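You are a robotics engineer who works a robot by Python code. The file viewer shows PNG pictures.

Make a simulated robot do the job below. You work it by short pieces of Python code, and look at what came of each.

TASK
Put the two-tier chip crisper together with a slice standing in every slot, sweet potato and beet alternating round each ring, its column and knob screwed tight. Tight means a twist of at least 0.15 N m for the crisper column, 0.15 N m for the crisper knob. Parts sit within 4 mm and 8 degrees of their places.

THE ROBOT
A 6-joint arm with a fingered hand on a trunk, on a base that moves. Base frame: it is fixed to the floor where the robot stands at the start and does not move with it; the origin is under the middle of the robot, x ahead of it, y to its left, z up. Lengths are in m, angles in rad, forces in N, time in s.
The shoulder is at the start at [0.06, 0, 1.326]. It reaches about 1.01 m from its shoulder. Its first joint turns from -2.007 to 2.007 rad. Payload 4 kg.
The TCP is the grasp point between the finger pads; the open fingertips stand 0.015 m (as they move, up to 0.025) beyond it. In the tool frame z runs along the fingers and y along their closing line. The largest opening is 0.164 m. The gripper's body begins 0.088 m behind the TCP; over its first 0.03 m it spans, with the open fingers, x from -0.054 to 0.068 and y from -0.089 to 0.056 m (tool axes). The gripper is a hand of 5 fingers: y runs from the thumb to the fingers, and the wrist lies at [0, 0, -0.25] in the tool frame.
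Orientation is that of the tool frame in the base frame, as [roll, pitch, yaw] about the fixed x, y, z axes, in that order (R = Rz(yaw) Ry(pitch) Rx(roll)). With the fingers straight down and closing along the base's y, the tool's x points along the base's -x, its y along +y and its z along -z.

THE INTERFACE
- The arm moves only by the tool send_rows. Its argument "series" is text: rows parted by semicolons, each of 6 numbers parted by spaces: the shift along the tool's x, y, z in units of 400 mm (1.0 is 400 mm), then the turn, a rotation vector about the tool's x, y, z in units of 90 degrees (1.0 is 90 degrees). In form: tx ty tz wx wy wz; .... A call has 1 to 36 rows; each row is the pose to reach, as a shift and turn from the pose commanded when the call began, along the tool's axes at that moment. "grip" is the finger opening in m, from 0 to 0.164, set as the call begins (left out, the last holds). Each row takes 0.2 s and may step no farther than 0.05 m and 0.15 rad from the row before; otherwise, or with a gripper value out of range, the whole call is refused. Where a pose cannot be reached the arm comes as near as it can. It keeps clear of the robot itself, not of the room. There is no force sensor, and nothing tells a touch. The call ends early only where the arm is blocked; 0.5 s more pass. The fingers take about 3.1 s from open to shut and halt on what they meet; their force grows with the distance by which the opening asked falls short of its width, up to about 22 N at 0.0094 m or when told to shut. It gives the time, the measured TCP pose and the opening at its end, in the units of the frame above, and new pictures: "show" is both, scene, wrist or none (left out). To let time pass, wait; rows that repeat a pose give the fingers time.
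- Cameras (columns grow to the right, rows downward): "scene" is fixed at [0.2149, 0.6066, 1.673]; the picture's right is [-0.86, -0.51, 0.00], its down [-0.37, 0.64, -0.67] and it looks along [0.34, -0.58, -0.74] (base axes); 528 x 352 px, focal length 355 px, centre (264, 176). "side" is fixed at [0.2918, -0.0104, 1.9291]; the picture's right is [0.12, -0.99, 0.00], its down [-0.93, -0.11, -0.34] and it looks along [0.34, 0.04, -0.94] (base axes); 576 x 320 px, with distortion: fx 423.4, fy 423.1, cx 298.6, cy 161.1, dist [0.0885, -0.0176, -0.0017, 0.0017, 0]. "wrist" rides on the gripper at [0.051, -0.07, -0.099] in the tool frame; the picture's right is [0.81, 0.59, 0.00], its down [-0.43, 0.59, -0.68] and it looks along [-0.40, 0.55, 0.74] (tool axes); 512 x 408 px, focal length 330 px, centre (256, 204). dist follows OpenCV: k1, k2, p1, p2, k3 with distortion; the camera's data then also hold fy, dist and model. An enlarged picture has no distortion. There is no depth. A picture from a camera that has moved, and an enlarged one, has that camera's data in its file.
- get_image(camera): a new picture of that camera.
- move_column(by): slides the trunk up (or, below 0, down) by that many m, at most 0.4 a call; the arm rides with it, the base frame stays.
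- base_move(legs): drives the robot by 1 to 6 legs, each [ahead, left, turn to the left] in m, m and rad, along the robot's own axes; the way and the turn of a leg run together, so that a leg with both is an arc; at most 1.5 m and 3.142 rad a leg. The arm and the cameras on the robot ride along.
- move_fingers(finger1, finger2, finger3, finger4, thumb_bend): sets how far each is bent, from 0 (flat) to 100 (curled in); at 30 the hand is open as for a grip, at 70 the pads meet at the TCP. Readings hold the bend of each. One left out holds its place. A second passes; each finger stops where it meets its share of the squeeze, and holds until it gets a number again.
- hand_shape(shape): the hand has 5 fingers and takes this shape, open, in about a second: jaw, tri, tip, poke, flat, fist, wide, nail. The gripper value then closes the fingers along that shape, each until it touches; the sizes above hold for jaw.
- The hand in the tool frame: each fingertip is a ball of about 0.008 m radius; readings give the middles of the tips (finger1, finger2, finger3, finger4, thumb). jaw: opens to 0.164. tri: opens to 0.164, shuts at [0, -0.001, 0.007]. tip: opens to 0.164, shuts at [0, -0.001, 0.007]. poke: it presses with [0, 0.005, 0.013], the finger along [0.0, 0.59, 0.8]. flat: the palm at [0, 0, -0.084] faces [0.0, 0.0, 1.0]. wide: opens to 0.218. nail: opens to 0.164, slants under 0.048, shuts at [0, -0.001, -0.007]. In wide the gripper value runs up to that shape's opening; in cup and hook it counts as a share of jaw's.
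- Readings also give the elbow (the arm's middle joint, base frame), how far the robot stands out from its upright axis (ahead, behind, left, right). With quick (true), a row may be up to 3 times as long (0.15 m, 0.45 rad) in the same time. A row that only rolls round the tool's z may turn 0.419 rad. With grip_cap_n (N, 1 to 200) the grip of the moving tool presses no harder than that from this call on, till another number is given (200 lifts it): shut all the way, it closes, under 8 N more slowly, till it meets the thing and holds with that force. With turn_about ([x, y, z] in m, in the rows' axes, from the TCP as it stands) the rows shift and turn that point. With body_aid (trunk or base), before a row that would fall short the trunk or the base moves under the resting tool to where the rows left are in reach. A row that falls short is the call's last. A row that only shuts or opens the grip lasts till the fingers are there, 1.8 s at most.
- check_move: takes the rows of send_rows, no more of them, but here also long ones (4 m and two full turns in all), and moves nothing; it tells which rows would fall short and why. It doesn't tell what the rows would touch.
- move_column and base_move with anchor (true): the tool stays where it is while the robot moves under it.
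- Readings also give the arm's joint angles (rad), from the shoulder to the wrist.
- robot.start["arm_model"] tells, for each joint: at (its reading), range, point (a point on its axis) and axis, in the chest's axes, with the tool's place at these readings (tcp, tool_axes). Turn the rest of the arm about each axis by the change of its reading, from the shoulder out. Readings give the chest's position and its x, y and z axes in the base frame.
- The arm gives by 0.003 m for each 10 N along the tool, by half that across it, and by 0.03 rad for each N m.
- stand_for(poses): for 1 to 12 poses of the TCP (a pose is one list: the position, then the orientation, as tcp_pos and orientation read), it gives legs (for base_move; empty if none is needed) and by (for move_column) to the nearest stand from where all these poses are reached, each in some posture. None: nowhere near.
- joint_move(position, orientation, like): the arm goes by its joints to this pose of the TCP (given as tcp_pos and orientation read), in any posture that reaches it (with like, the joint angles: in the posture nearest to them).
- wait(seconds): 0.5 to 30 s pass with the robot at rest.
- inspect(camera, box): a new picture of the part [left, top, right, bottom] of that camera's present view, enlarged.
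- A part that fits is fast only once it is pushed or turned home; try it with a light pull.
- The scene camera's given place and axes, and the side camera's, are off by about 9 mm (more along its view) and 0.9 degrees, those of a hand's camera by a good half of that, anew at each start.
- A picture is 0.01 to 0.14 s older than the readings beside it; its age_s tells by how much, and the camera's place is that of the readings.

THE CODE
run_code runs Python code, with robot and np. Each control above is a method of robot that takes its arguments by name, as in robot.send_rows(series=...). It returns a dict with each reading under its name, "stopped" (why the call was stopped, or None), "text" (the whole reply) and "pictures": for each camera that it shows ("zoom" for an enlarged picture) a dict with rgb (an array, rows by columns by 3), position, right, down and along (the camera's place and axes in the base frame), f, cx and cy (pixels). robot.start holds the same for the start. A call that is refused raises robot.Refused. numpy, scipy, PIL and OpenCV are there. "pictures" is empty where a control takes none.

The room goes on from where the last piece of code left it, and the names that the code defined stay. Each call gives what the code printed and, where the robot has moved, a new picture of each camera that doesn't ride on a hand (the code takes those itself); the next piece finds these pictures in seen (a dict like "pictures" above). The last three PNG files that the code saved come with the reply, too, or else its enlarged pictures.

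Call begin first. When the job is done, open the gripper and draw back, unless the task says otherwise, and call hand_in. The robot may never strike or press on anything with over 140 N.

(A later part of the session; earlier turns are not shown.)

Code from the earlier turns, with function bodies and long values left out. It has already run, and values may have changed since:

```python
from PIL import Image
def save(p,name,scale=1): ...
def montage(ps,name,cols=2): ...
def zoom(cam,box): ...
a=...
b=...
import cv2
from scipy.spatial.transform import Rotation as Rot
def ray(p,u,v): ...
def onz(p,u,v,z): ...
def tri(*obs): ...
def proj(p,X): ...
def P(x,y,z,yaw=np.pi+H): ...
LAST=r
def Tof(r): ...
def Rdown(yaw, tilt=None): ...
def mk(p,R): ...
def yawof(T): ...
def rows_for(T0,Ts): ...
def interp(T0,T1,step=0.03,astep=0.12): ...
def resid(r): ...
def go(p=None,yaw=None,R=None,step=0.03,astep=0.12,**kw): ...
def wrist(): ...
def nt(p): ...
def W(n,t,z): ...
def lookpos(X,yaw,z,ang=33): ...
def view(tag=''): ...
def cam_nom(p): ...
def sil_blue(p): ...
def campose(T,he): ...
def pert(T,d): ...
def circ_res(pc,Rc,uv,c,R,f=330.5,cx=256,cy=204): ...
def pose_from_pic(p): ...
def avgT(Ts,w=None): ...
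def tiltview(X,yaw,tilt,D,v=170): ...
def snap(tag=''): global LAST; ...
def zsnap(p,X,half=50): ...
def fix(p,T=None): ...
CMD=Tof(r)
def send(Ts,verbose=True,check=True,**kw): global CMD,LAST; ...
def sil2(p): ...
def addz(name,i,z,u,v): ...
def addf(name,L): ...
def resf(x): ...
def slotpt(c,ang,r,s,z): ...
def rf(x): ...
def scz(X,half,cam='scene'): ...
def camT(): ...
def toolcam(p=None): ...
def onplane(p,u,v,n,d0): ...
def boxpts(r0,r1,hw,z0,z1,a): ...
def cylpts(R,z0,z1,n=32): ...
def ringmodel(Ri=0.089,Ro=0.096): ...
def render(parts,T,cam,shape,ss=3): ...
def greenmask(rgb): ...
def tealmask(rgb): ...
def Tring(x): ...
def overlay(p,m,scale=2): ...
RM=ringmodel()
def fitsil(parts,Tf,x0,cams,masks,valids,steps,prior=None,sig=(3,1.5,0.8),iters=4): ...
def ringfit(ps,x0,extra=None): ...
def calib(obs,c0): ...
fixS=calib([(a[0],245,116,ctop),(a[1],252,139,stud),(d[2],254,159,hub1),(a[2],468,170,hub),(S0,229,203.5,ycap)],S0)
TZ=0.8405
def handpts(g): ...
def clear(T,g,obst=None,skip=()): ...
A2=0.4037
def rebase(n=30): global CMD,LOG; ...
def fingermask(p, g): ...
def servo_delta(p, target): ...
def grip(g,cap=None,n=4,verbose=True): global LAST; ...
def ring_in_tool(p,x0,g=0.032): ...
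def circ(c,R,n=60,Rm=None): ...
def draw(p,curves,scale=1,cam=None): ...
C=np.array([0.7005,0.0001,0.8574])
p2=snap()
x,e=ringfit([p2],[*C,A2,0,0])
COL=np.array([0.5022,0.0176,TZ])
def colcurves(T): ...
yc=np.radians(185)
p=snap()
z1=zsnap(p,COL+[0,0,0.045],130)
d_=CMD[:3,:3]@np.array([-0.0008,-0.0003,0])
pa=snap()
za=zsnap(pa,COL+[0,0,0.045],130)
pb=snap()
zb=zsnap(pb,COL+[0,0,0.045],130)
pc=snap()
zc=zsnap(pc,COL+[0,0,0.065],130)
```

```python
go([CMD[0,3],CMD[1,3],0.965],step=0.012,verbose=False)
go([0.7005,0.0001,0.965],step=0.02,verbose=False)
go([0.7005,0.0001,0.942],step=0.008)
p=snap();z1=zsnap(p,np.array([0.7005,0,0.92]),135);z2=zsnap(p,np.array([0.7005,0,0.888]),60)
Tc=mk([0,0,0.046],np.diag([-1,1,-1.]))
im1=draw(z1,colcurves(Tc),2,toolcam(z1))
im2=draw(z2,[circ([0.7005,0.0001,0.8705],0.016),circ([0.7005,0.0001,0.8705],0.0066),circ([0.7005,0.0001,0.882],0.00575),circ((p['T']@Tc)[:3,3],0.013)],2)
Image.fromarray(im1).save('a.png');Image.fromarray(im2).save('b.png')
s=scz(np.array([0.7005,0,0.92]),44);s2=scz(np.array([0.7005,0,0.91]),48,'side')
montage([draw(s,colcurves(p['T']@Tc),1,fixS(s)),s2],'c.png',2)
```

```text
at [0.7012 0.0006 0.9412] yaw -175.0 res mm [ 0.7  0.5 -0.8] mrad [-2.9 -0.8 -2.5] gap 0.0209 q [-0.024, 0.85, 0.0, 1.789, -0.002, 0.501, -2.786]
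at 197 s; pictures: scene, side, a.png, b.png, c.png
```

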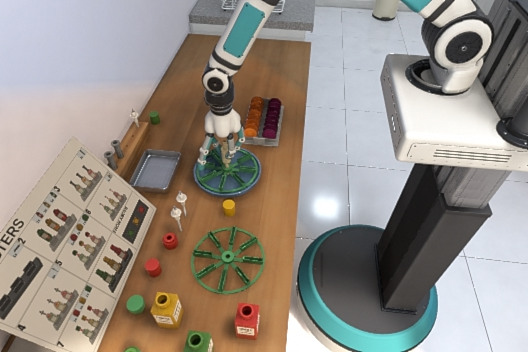

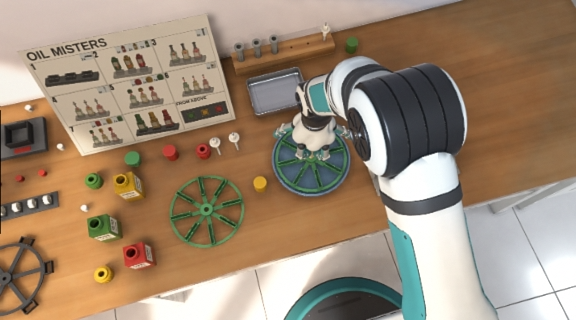

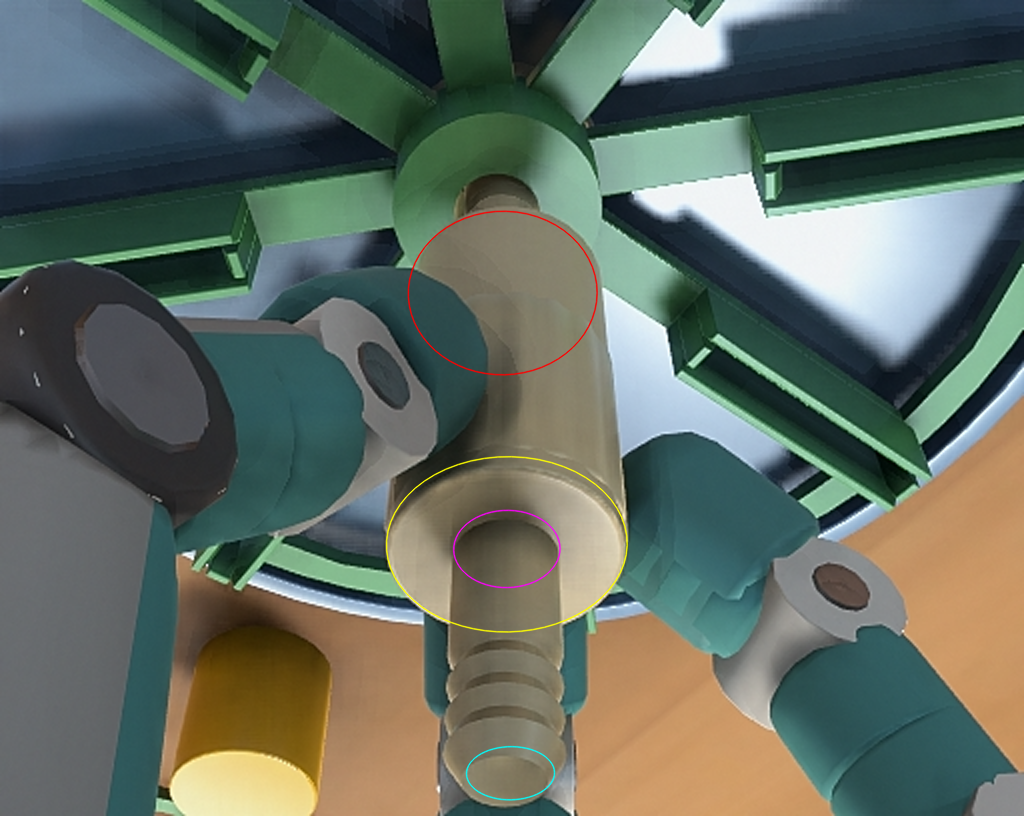

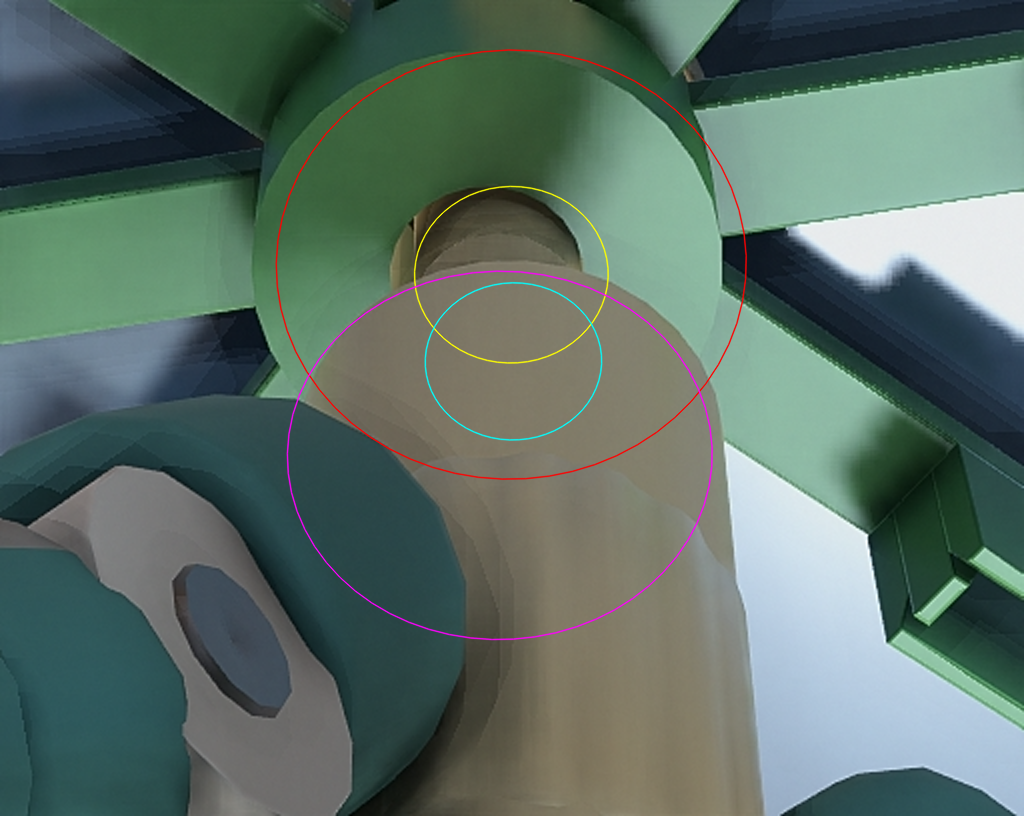

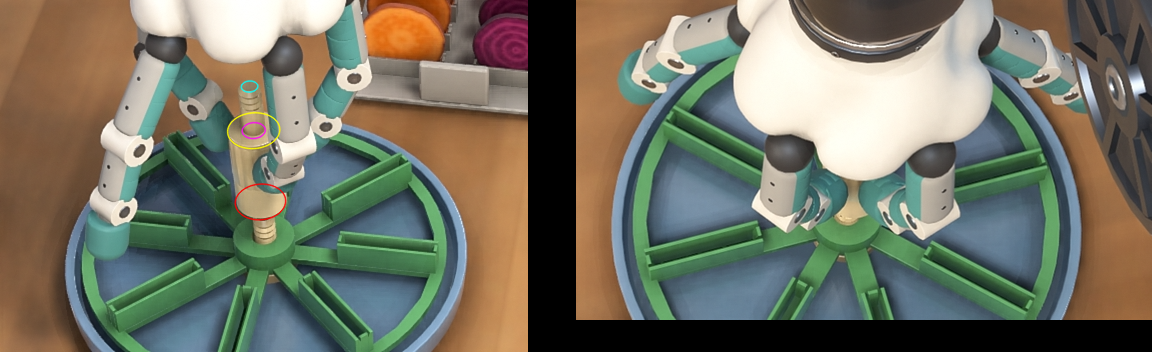

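```python
go(CMD[:3,3]-0.0006*fix(p)['right'],verbose=False)
ims=[];ws=[]
for dz in [0.011,0.004,0.003]:
    go(CMD[:3,3]+[0,0,-dz],step=0.002,verbose=False)
    p=snap();print('cmd z %.4f'%CMD[2,3],'meas',p['T'][:3,3],LAST['finger_gap'],[LAST['fingertips'][i][2] for i in (1,2,4)])
    z1=zsnap(p,np.array([0.7005,0,0.905]),135);ws.append(draw(z1,colcurves(Tc),1,toolcam(z1)));ims.append(scz(np.array([0.7005,0,0.905]),30))
montage(ws+ims,'a.png',3)
```

```text
cmd z 0.9310 meas [0.7017 0.0005 0.9323] 0.0213 [0.0053, 0.007, 0.0061]
cmd z 0.9270 meas [0.7006 0.001  0.9293] 0.0215 [0.0053, 0.007, 0.0061]
cmd z 0.9240 meas [0.7008 0.0009 0.9302] 0.0221 [0.0053, 0.0061, 0.0061]
at 201 s; pictures: scene, side, a.png
```

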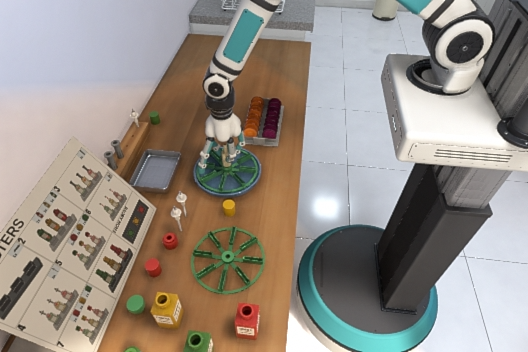

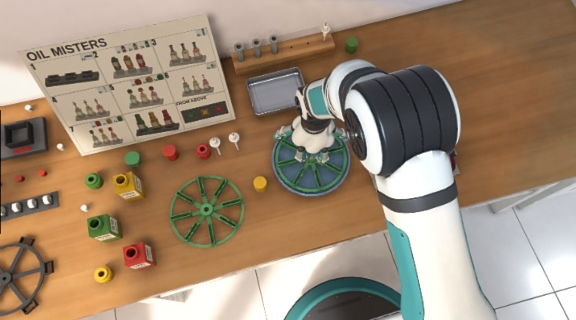

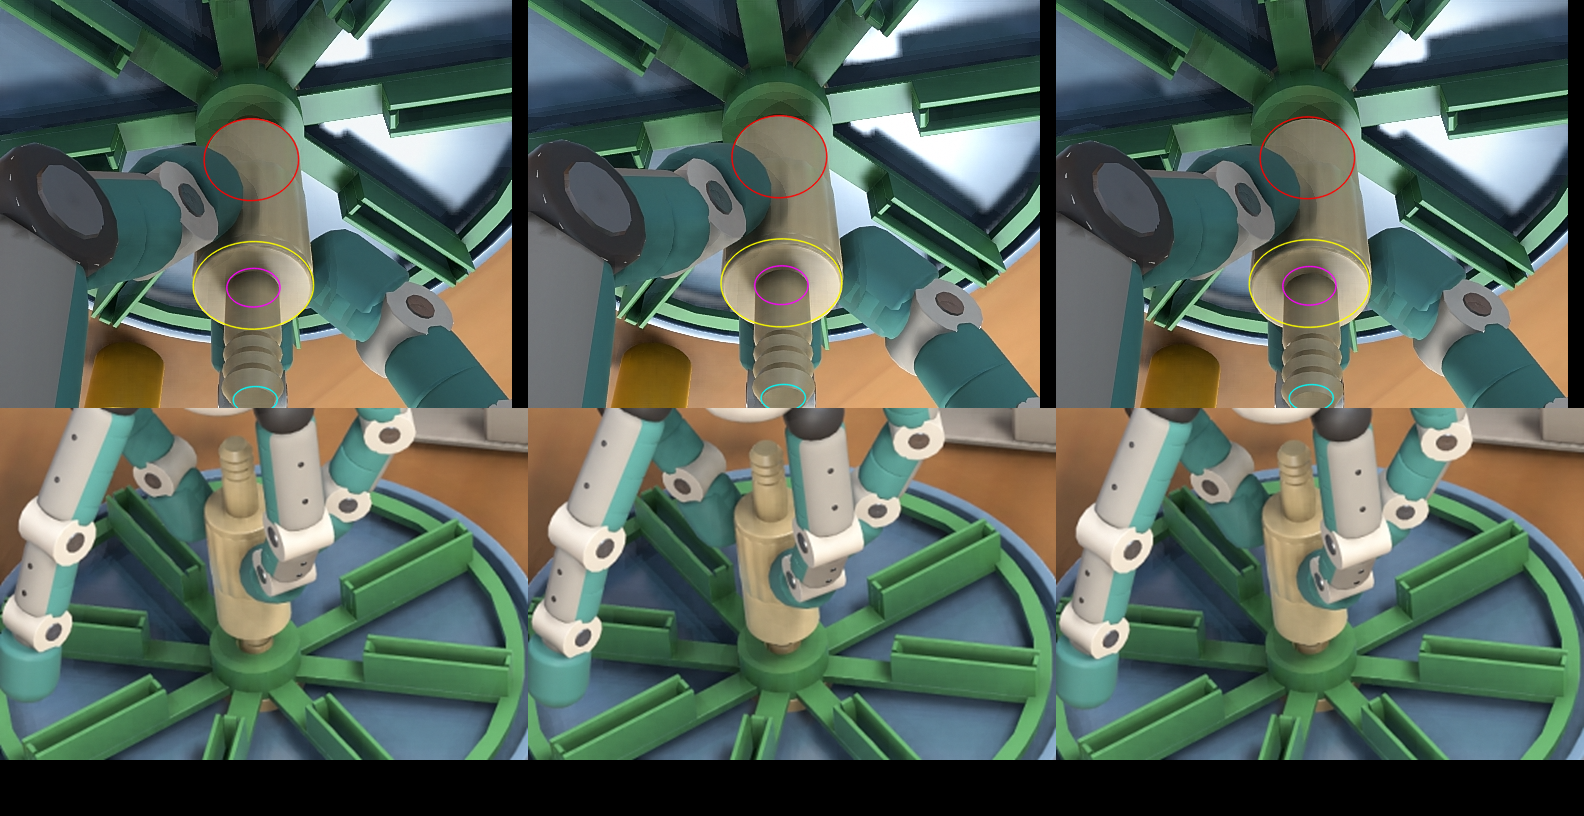

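```python
def twist(deg,dz=0,step=10,center=None,**kw):
    n=int(np.ceil(abs(deg)/step));T0=CMD.copy();Ts=[]
    for k in range(1,n+1):
        Rz=Rot.from_euler('z',np.radians(deg)*k/n).as_matrix();c=T0[:3,3] if center is None else np.r_[center[:2],T0[2,3]]
        Ts.append(mk(c+Rz@(T0[:3,3]-c)+[0,0,dz*k/n],Rz@T0[:3,:3]))
    return send(Ts,**kw)
go([CMD[0,3],CMD[1,3],0.927],step=0.002,verbose=False)
ims=[];ws=[]
def status():
    p=snap();print('cmd z %.4f'%CMD[2,3],'yaw %.0f'%np.degrees(yawof(CMD)),'meas',p['T'][:3,3],'rot',np.round(Rot.from_matrix(p['T'][:3,:3]@CMD[:3,:3].T).as_rotvec()*1e3,1),LAST['finger_gap'],'q7',LAST['joint angles'][-1]);return p
for k in range(3):
    twist(-60,-0.0005,verbose=False)
    p=status()
    z1=zsnap(p,np.array([0.7005,0,0.905]),135);ws.append(draw(z1,colcurves(Tc),1,toolcam(z1)));ims.append(zoom('scene',[197,142,257,182]))
montage(ws+ims,'a.png',3)
```

```text
cmd z 0.9265 yaw 125 meas [0.7017 0.001  0.93  ] rot [-2.7 -3.3  8.4] 0.0225 q7 -1.737
cmd z 0.9260 yaw 65 meas [0.701  0.0004 0.9284] rot [-5.1 -2.6 -0.1] 0.0222 q7 -0.679
cmd z 0.9255 yaw 5 meas [0.7008 0.0011 0.9275] rot [-4.7 -2.8 -1.1] 0.0217 q7 0.365
at 208 s; pictures: scene, side, a.png
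```

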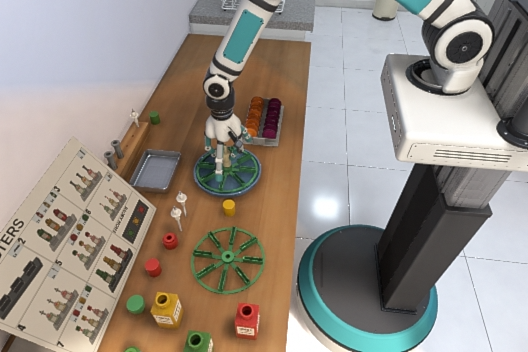

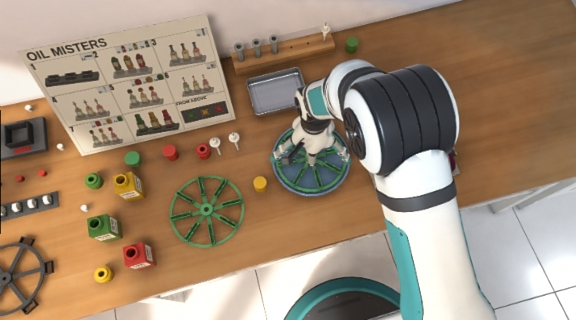

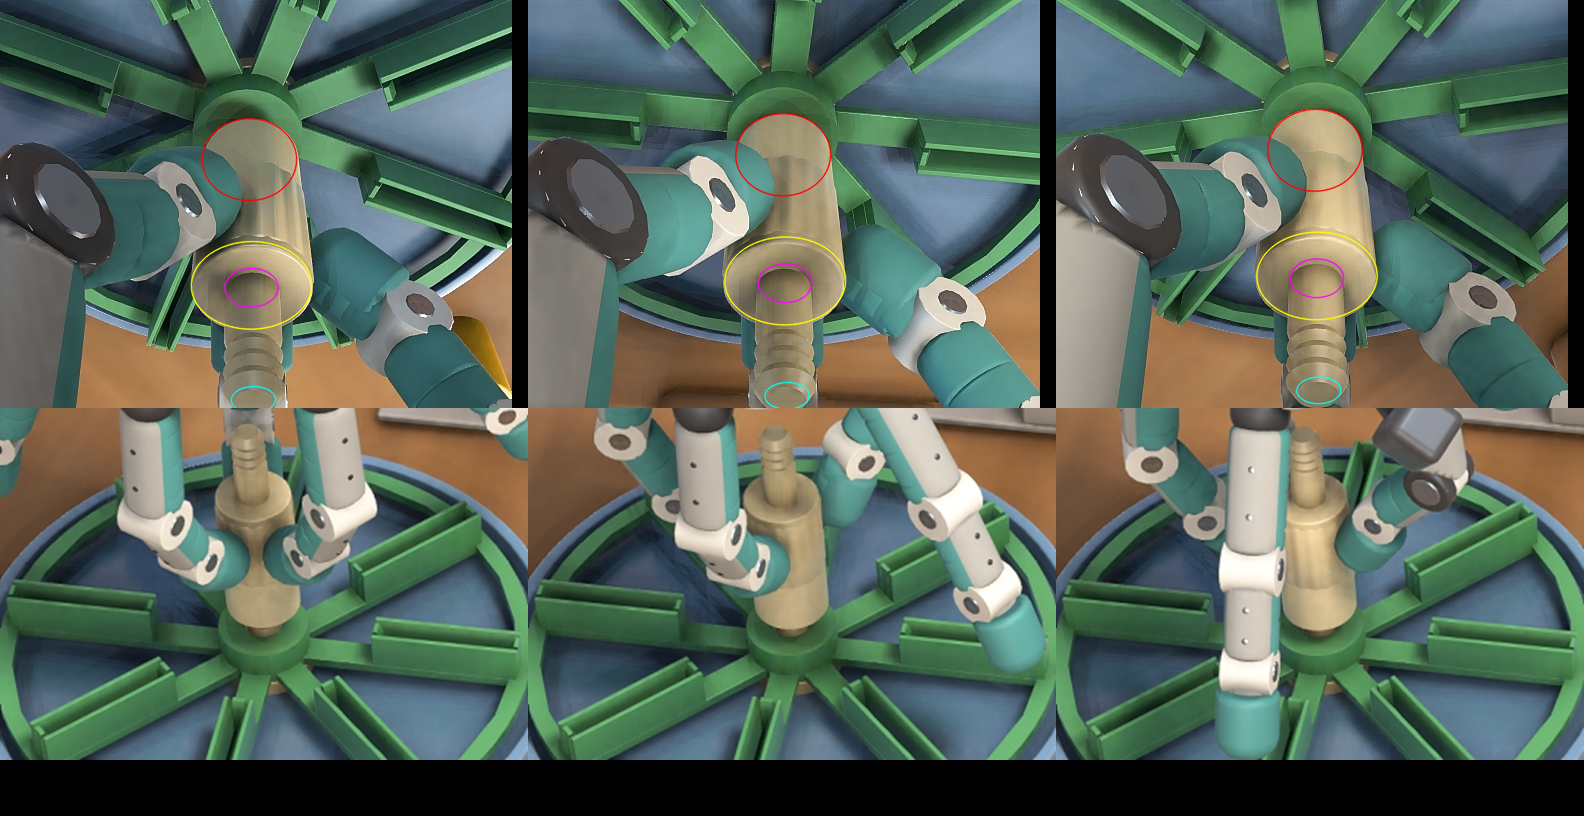

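```python
ims=[ims[0],ims[2]]
twist(-144,-0.0015,verbose=False);p=status();ims.append(zoom('scene',[197,142,257,182]))
zz_=p['T'][2,3]
go([CMD[0,3],CMD[1,3],zz_+0.0015],step=0.002,verbose=False);p=status();ims.append(zoom('scene',[197,142,257,182]))
montage(ims,'a.png',2)
```

```text
cmd z 0.9240 yaw -139 meas [0.7011 0.0009 0.926 ] rot [-3.8 -0.4  0.4] 0.0219 q7 2.875
cmd z 0.9275 yaw -139 meas [0.7013 0.0012 0.9265] rot [-4.1 -0.1  2.5] 0.0216 q7 2.873
at 214 s; pictures: scene, side, a.png
```

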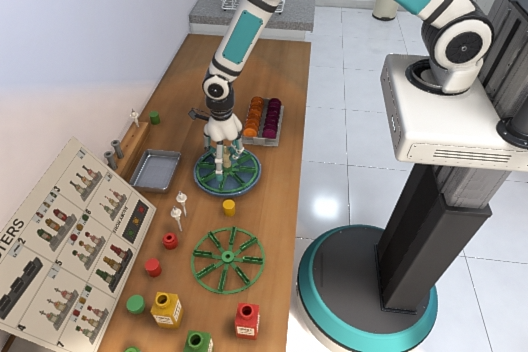

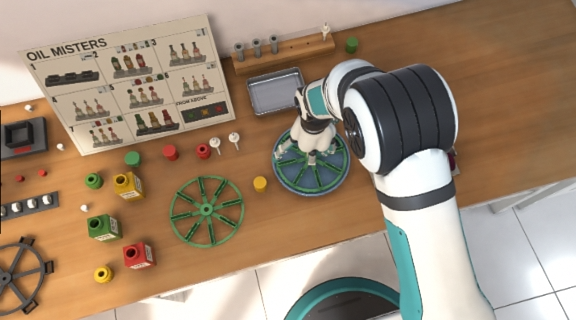

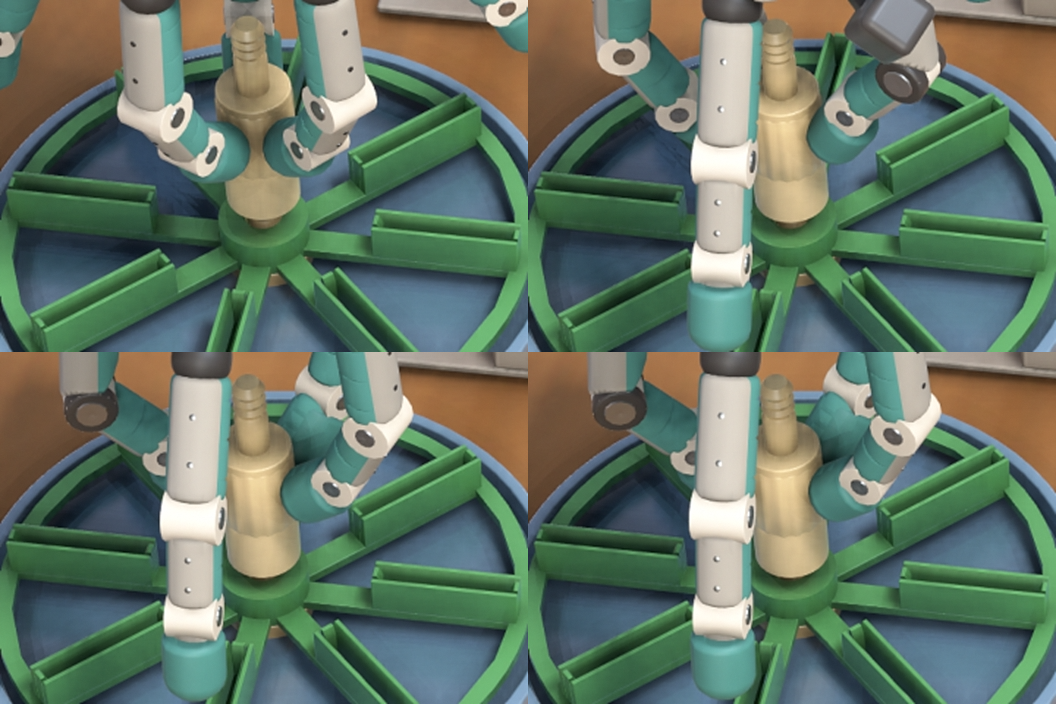

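```python
CX=np.array([0.7005,0.0001])
def colshot(): return zoom('scene',[197,142,257,182])
def regrip(z,gopen,gclose,cap,yaw_to=186):
    grip(gopen,n=5,verbose=False)
    cur=np.degrees(yawof(CMD));d=(yaw_to-cur)%360
    twist(d,z-CMD[2,3],step=20,verbose=False)
    grip(gclose,cap,n=8,verbose=False)
ims=[]
for k,z in enumerate([0.9255,0.922]):
    regrip(z,0.040,0.012,14);p=status()
    twist(-30,-0.0015,verbose=False)
    twist(-295,-0.0033,verbose=False);p=status();ims.append(colshot())
    z1=zsnap(p,np.array([0.7005,0,0.90]),135);ims.append(draw(z1,colcurves(Tc),1,toolcam(z1)))
    go(CMD[:3,3]+[0,0,0.001],verbose=False)
montage(ims,'a.png',2)
```

```text
cmd z 0.9255 yaw -174 meas [0.7015 0.0012 0.9249] rot [1.5 2.3 1.1] 0.0233 q7 -2.81
cmd z 0.9207 yaw -139 meas [0.7006 0.0007 0.9208] rot [-3.7  3.3 -2. ] 0.0233 q7 2.875
cmd z 0.9220 yaw -174 meas [0.7008 0.0002 0.9211] rot [-4.   1.9 -2.9] 0.0249 q7 -2.798
cmd z 0.9172 yaw -139 meas [0.7006 0.0001 0.9181] rot [-2.3 -0.6  1.4] 0.0236 q7 2.869
at 253 s; pictures: scene, side, a.png
```

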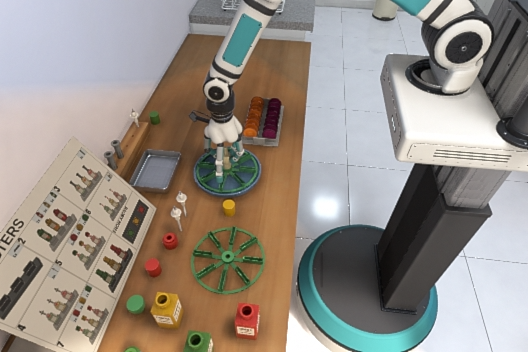

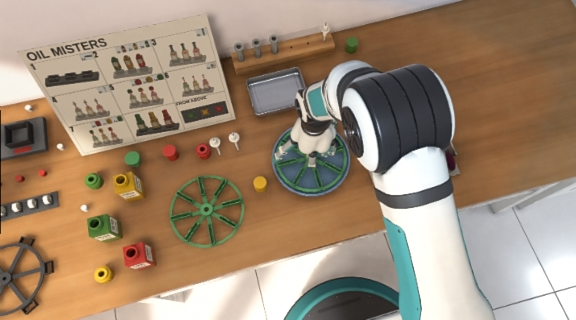

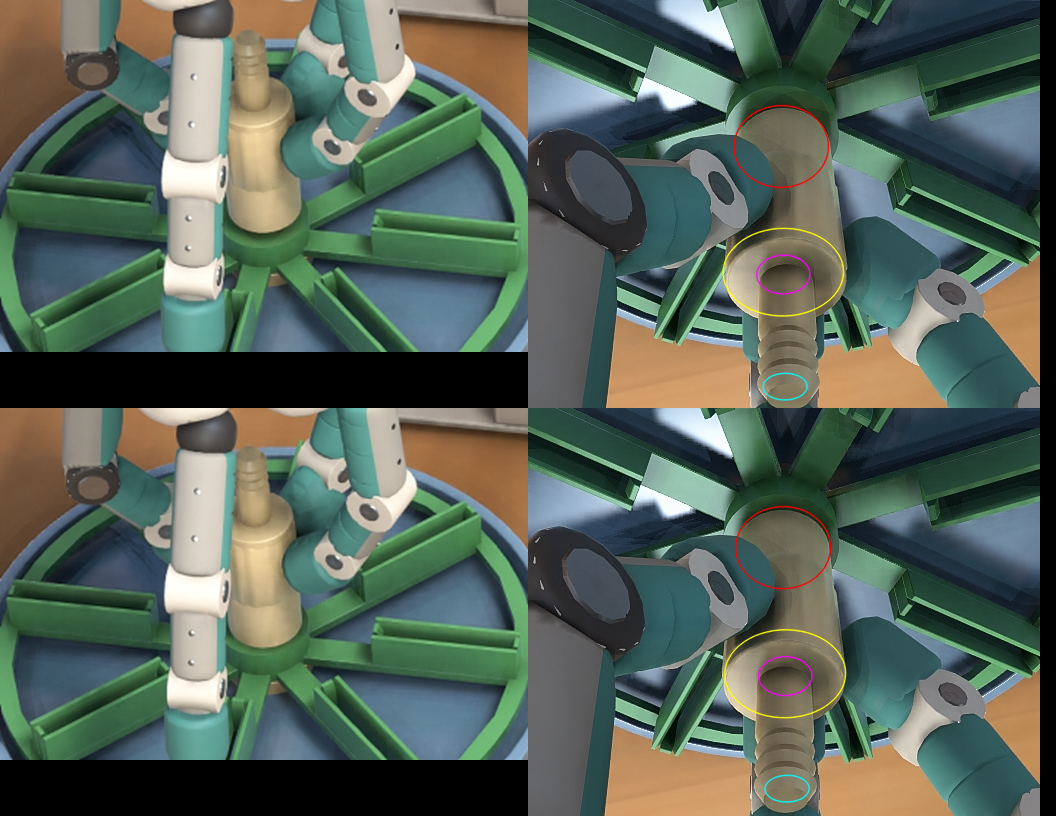

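```python
regrip(0.918,0.040,0.012,16);p=status()
go(CMD[:3,3]+[0,0,-0.0025],step=0.001,verbose=False)
twist(-120,-0.0014,verbose=False)
ims=[];sc=[]
def ribshot(): return zoom('wrist',[215,95,300,163])
for k in range(4):
    twist(-35,-0.0003,step=7,verbose=False);p=status();print(LAST['fingertips'][4],LAST['bend'])
    ims.append(ribshot());sc.append(colshot())
montage(ims,'a.png',2);montage(sc,'b.png',2)
```

```text
cmd z 0.9180 yaw -174 meas [0.7016 0.0009 0.9166] rot [-4.2 -0.6  2.4] 0.0262 q7 -2.796
cmd z 0.9138 yaw 31 meas [0.7003 0.0011 0.9138] rot [-0.8  3.   4.3] 0.027 q7 -0.106
[0.0005, -0.0177, 0.0048] [27.0, 67.0, 66.0, 27.0, 63.0]
cmd z 0.9135 yaw -4 meas [ 0.7006 -0.0007  0.915 ] rot [-0.7  0.4  6.9] 0.027 q7 0.504
[0.0005, -0.0177, 0.0048] [27.0, 66.0, 66.0, 27.0, 64.0]
cmd z 0.9132 yaw -39 meas [0.7004 0.0007 0.9143] rot [-2.3 -1.7  7.6] 0.0271 q7 1.124
[0.0005, -0.0177, 0.0048] [27.0, 66.0, 65.0, 27.0, 64.0]
cmd z 0.9129 yaw -74 meas [0.6998 0.0013 0.913 ] rot [-2.2 -3.6  7.8] 0.0266 q7 1.733
[0.0006, -0.0175, 0.0042] [27.0, 65.0, 66.0, 27.0, 64.0]
at 277 s; pictures: scene, side, a.png, b.png
```

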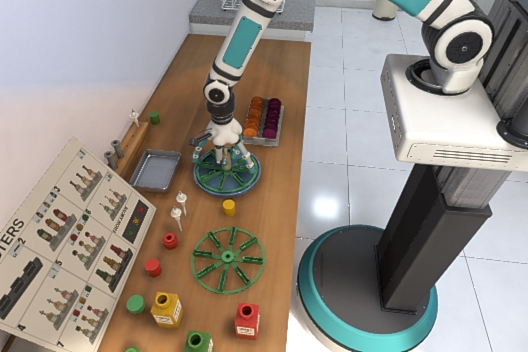

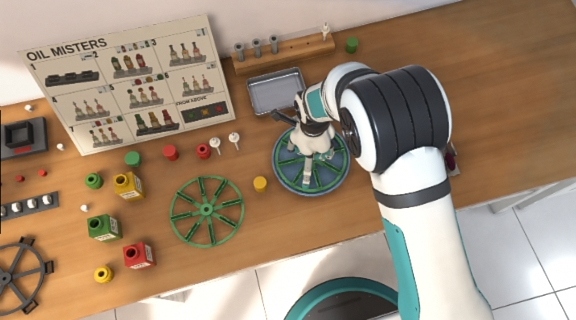

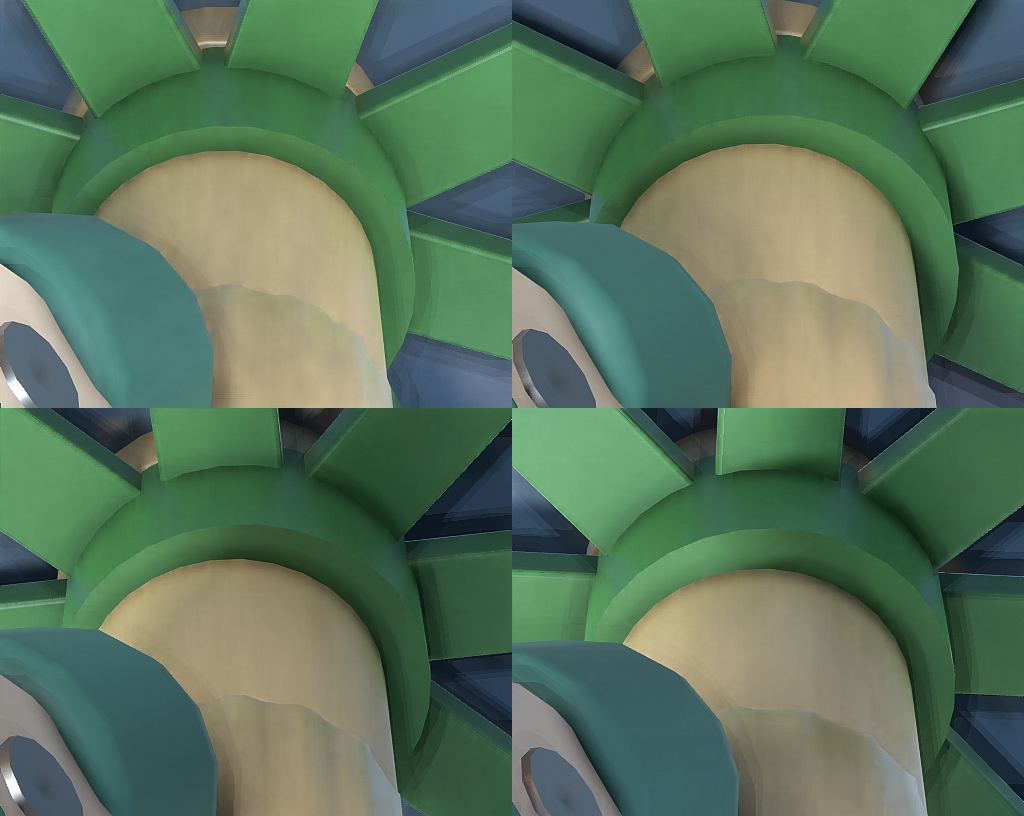

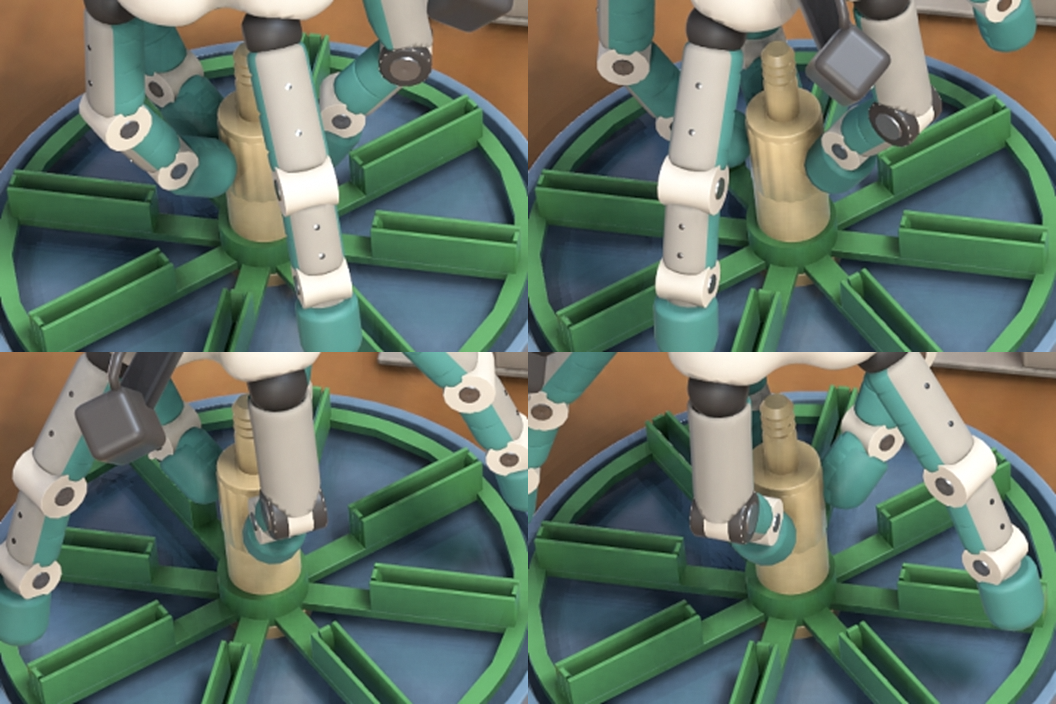

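```python
def unwrap(p,c,R,z0,z1,a0,a1,n=(200,500),cam=None):
    cam=cam or fix(p);A,Zz=np.meshgrid(np.linspace(a0,a1,n[1]),np.linspace(z1,z0,n[0]))
    X=np.c_[c[0]+R*np.cos(A.ravel()),c[1]+R*np.sin(A.ravel()),Zz.ravel()];uv=(proj(cam,X)-0.5).astype(np.float32)
    return cv2.remap(p['rgb'],uv[:,0].reshape(n),uv[:,1].reshape(n),cv2.INTER_LINEAR)
def enh(im,s=25):
    g=im.astype(np.float32).mean(2);g=g-cv2.GaussianBlur(g,(0,0),s);return np.repeat(np.clip(128+g*12,0,255).astype(np.uint8)[...,None],3,2)
ims=[]
for k in range(4):
    if k: twist(-6,0,step=3,verbose=False)
    p=status();z=zoom('wrist',[235,115,300,167]);ims.append(enh(z['rgb']))
montage(ims,'a.png',1)
```

```text
cmd z 0.9129 yaw -74 meas [0.6997 0.0012 0.9129] rot [-2.6 -3.5  6.6] 0.0275 q7 1.737
cmd z 0.9129 yaw -80 meas [0.6974 0.0004 0.913 ] rot [-2.5  4.8 -8.2] 0.0263 q7 1.843
cmd z 0.9129 yaw -86 meas [ 0.6967 -0.0003  0.9125] rot [ 0.2  0.9 -5.8] 0.0273 q7 1.946
cmd z 0.9129 yaw -92 meas [ 0.6976 -0.0003  0.9128] rot [-1.4  5.  -2.3] 0.0277 q7 2.049
at 281 s; pictures: scene, side, a.png
```

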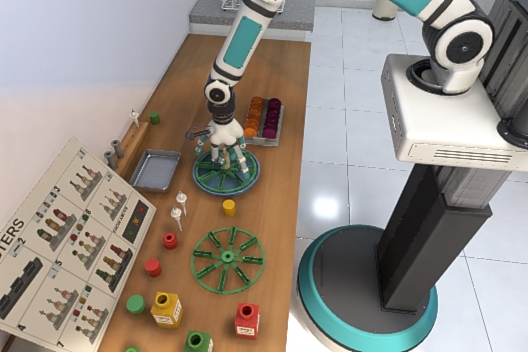

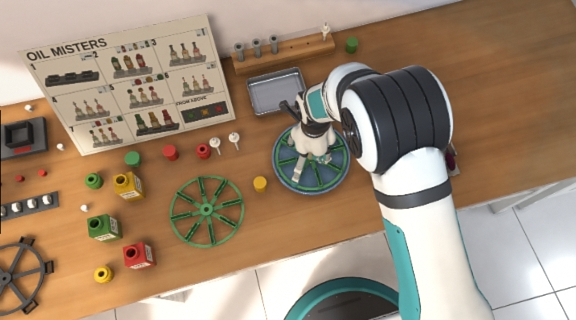

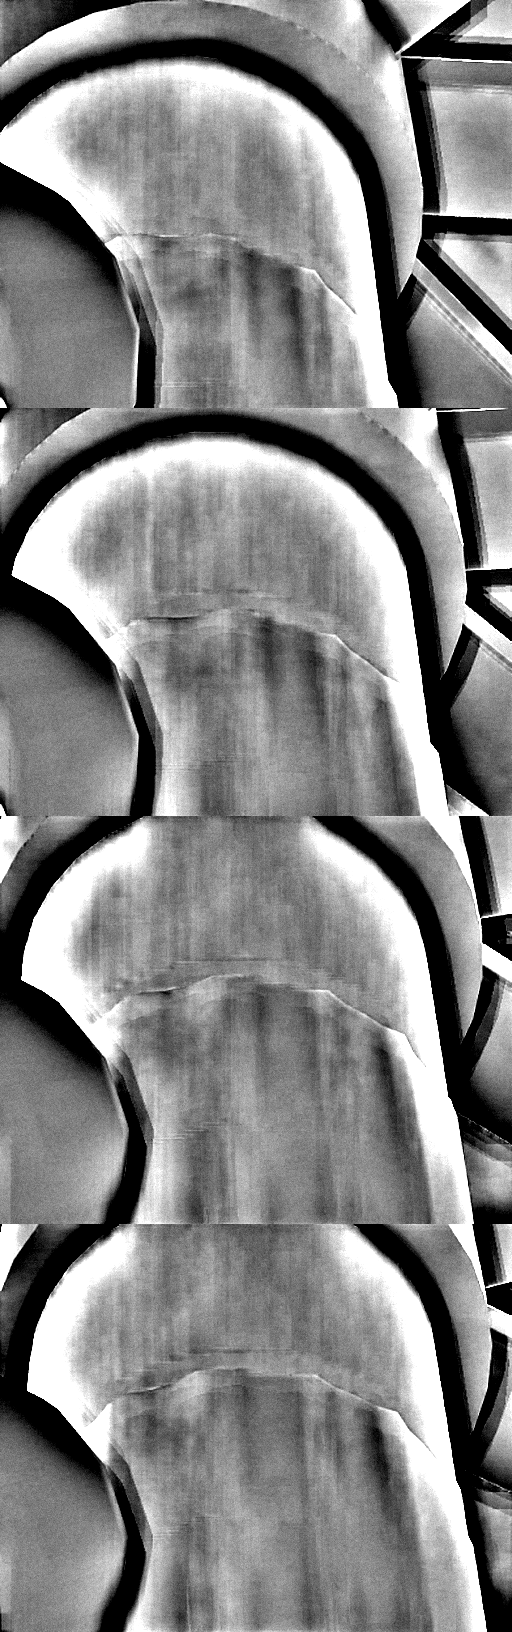

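```python
p=status();print(LAST['fingertips'],LAST['bend'])
s=zoom('scene',[185,140,273,199]);s2=zoom('side',[263,132,359,185])
montage([a[1],s,b[1],s2,draw(p,colcurves(Tc),1,toolcam(p)),colshot()],'a.png',2)
```

```text
cmd z 0.9129 yaw -92 meas [ 0.6976 -0.0003  0.9128] rot [-1.4  5.  -2.4] 0.0266 q7 2.049
[[0.0884, -0.0293, 0.0047], [0.0105, 0.0155, 0.005], [-0.0093, 0.0106, 0.004], [-0.089, -0.0288, 0.0052], [0.0004, -0.0181, 0.005]] [27.0, 65.0, 68.0, 27.0, 64.0]
at 282 s; pictures: scene, side, a.png
```

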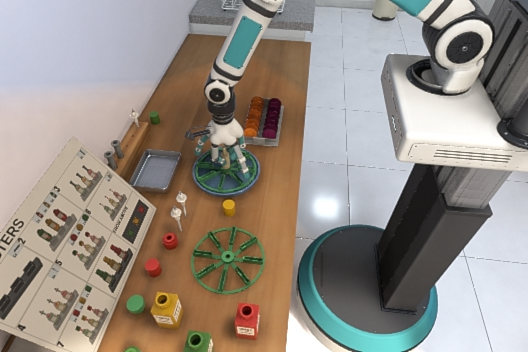

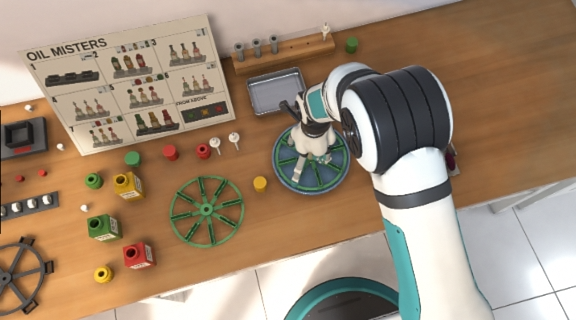

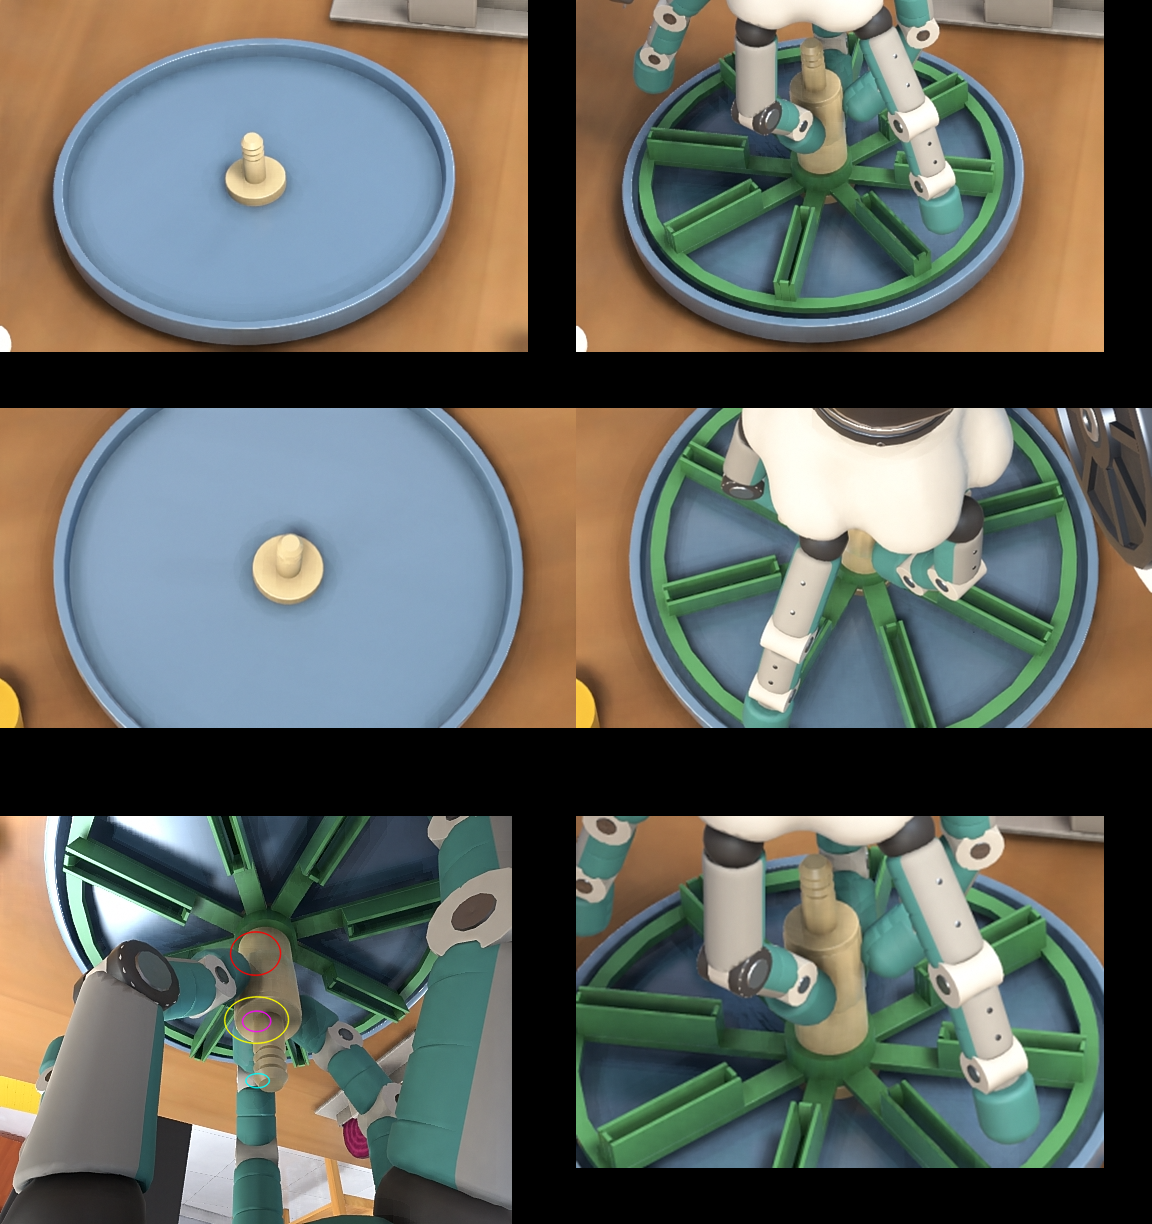

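```python
go(CMD[:3,3]+[0,0,0.001],verbose=False)
grip(0.05,n=6)
go(CMD[:3,3]+[0,0,0.075],step=0.01,grip=0.11)
xs=[];zs=[]
for yd in [-60,60,150]:
    y=np.radians(yd)
    if yd==60: go(yaw=np.radians(0),verbose=False)
    go(lookpos(C,y,1.0,33),y,verbose=False);p=snap();x,e=ringfit([p],[0.704,0.001,0.8585,A2,0,0]);print(x,e);xs.append(p);zs.append(zsnap(p,C+[0,0,0.045],75))
montage(xs+zs,'a.png',3)
```

```text
gap 0.0501 [[0.0188, 0.0267, 0.007], [-0.0201, 0.0261, 0.0053], [0.0001, -0.0336, 0.0064]]
at [0.7008 0.0011 0.9901] yaw -92.0 res mm [-0.   0.5  1.2] mrad [-0.5  3.   0.9] gap 0.1094 q [-0.028, 0.745, 0.0, 1.822, 0.0, 0.574, 2.047]
[0.7061 0.0023 0.8601 0.409  0.0066 0.0088] 1251.9886474609375
[ 0.7044  0.0011  0.8589  0.4211  0.0076 -0.0063] 1347.063232421875
[0.7073 0.0004 0.8583 0.419  0.002  0.0082] 4972.708984375
at 298 s; pictures: scene, side, a.png
```

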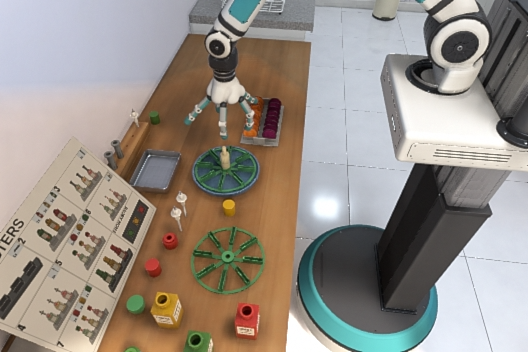

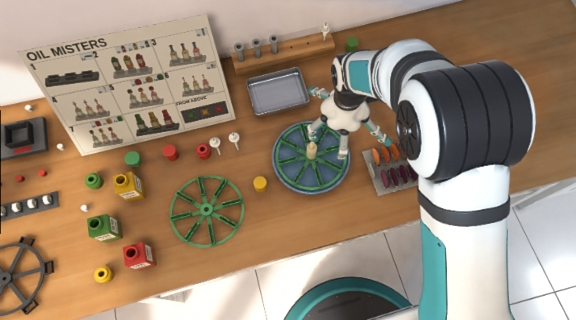

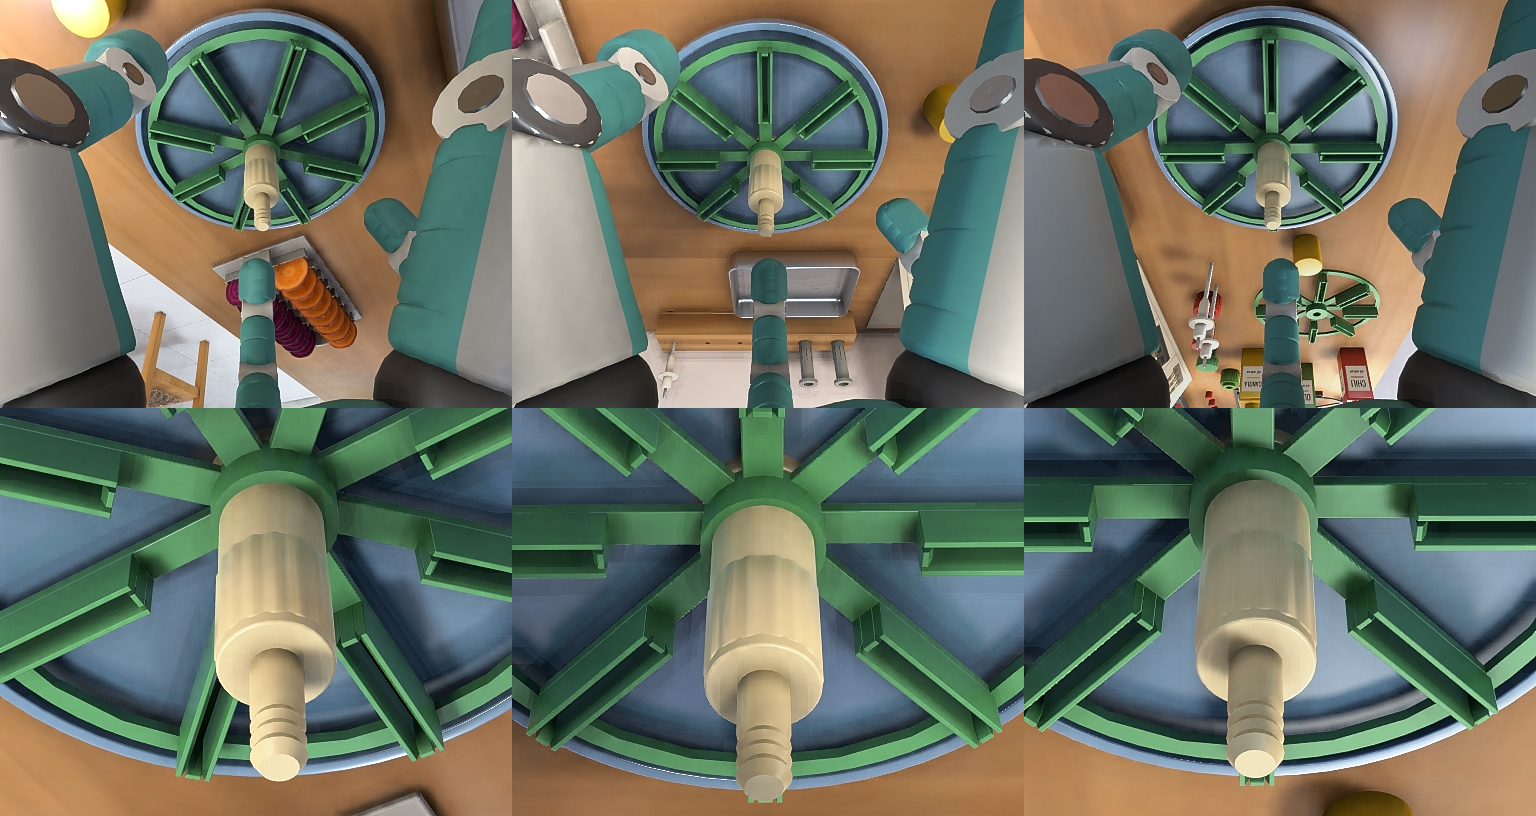

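```python
F=[fix(z) for z in zs]
print(tri((F[0],280.5,359.5),(F[1],253,380),(F[2],232.5,355)))
print(tri((F[0],276.5,255),(F[1],252.5,275),(F[2],232.5,252)))
def greenmask(rgb):
    im=rgb.astype(np.float32);r,g,b=im[...,0],im[...,1],im[...,2]
    s=(g-np.maximum(r,b))/(g+10)
    return np.clip((s+0.02)/0.16,0,1)
def colmask(p,c,ztop=0.951):
    return render([cylpts(0.0155,0.868,0.9225),cylpts(0.008,0.92,ztop+0.002)],mk([c[0],c[1],0],np.eye(3)),fix(p),p['rgb'].shape[:2],1)<0.5
def ringfit(ps,x0,extra=None,g=None):
    cams=[fix(p) for p in ps];masks=[];valids=[]
    for i,c in enumerate(cams):
        v=fingermask(c,LAST['finger_gap'] if g is None else g)
        if extra is not None: v&=extra[i]
        masks.append(greenmask(c['rgb']));valids.append(v.astype(np.float32))
    st=[0.0004,0.0004,0.0006,0.006,0.008,0.008][:len(x0)]
    return fitsil(RM,Tring,x0,cams,masks,valids,st)
ov=[]
for p in xs:
    x,e=ringfit([p],[0.706,0.001,0.8585,0.41],[colmask(p,[0.706,0.001])]);print(x,e)
    ov.append(overlay(p,render(RM,Tring(x),fix(p),(408,512)),2)[0:500,250:800])
m=(greenmask(xs[2]['rgb'])*255).astype(np.uint8)
ov.append(np.repeat(cv2.resize(m,None,fx=2,fy=2)[0:500,250:800,None],3,2))
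montage(ov,'a.png',2)
```

```text
(array([0.7054, 0.0009, 0.9518]), [0.0005142877737077805, 0.0005715151228886628, 0.0006476216560718422])
(array([0.7054, 0.001 , 0.921 ]), [0.0005627411609892359, 0.0005190894135944283, 0.0006333179958790122])
[0.7058 0.0023 0.8596 0.4144] 870.9832763671875
[0.7051 0.0014 0.8589 0.4146] 861.4984741210938
[0.7074 0.0001 0.8589 0.415 ] 3600.659423828125
at 298 s; pictures: a.png
```

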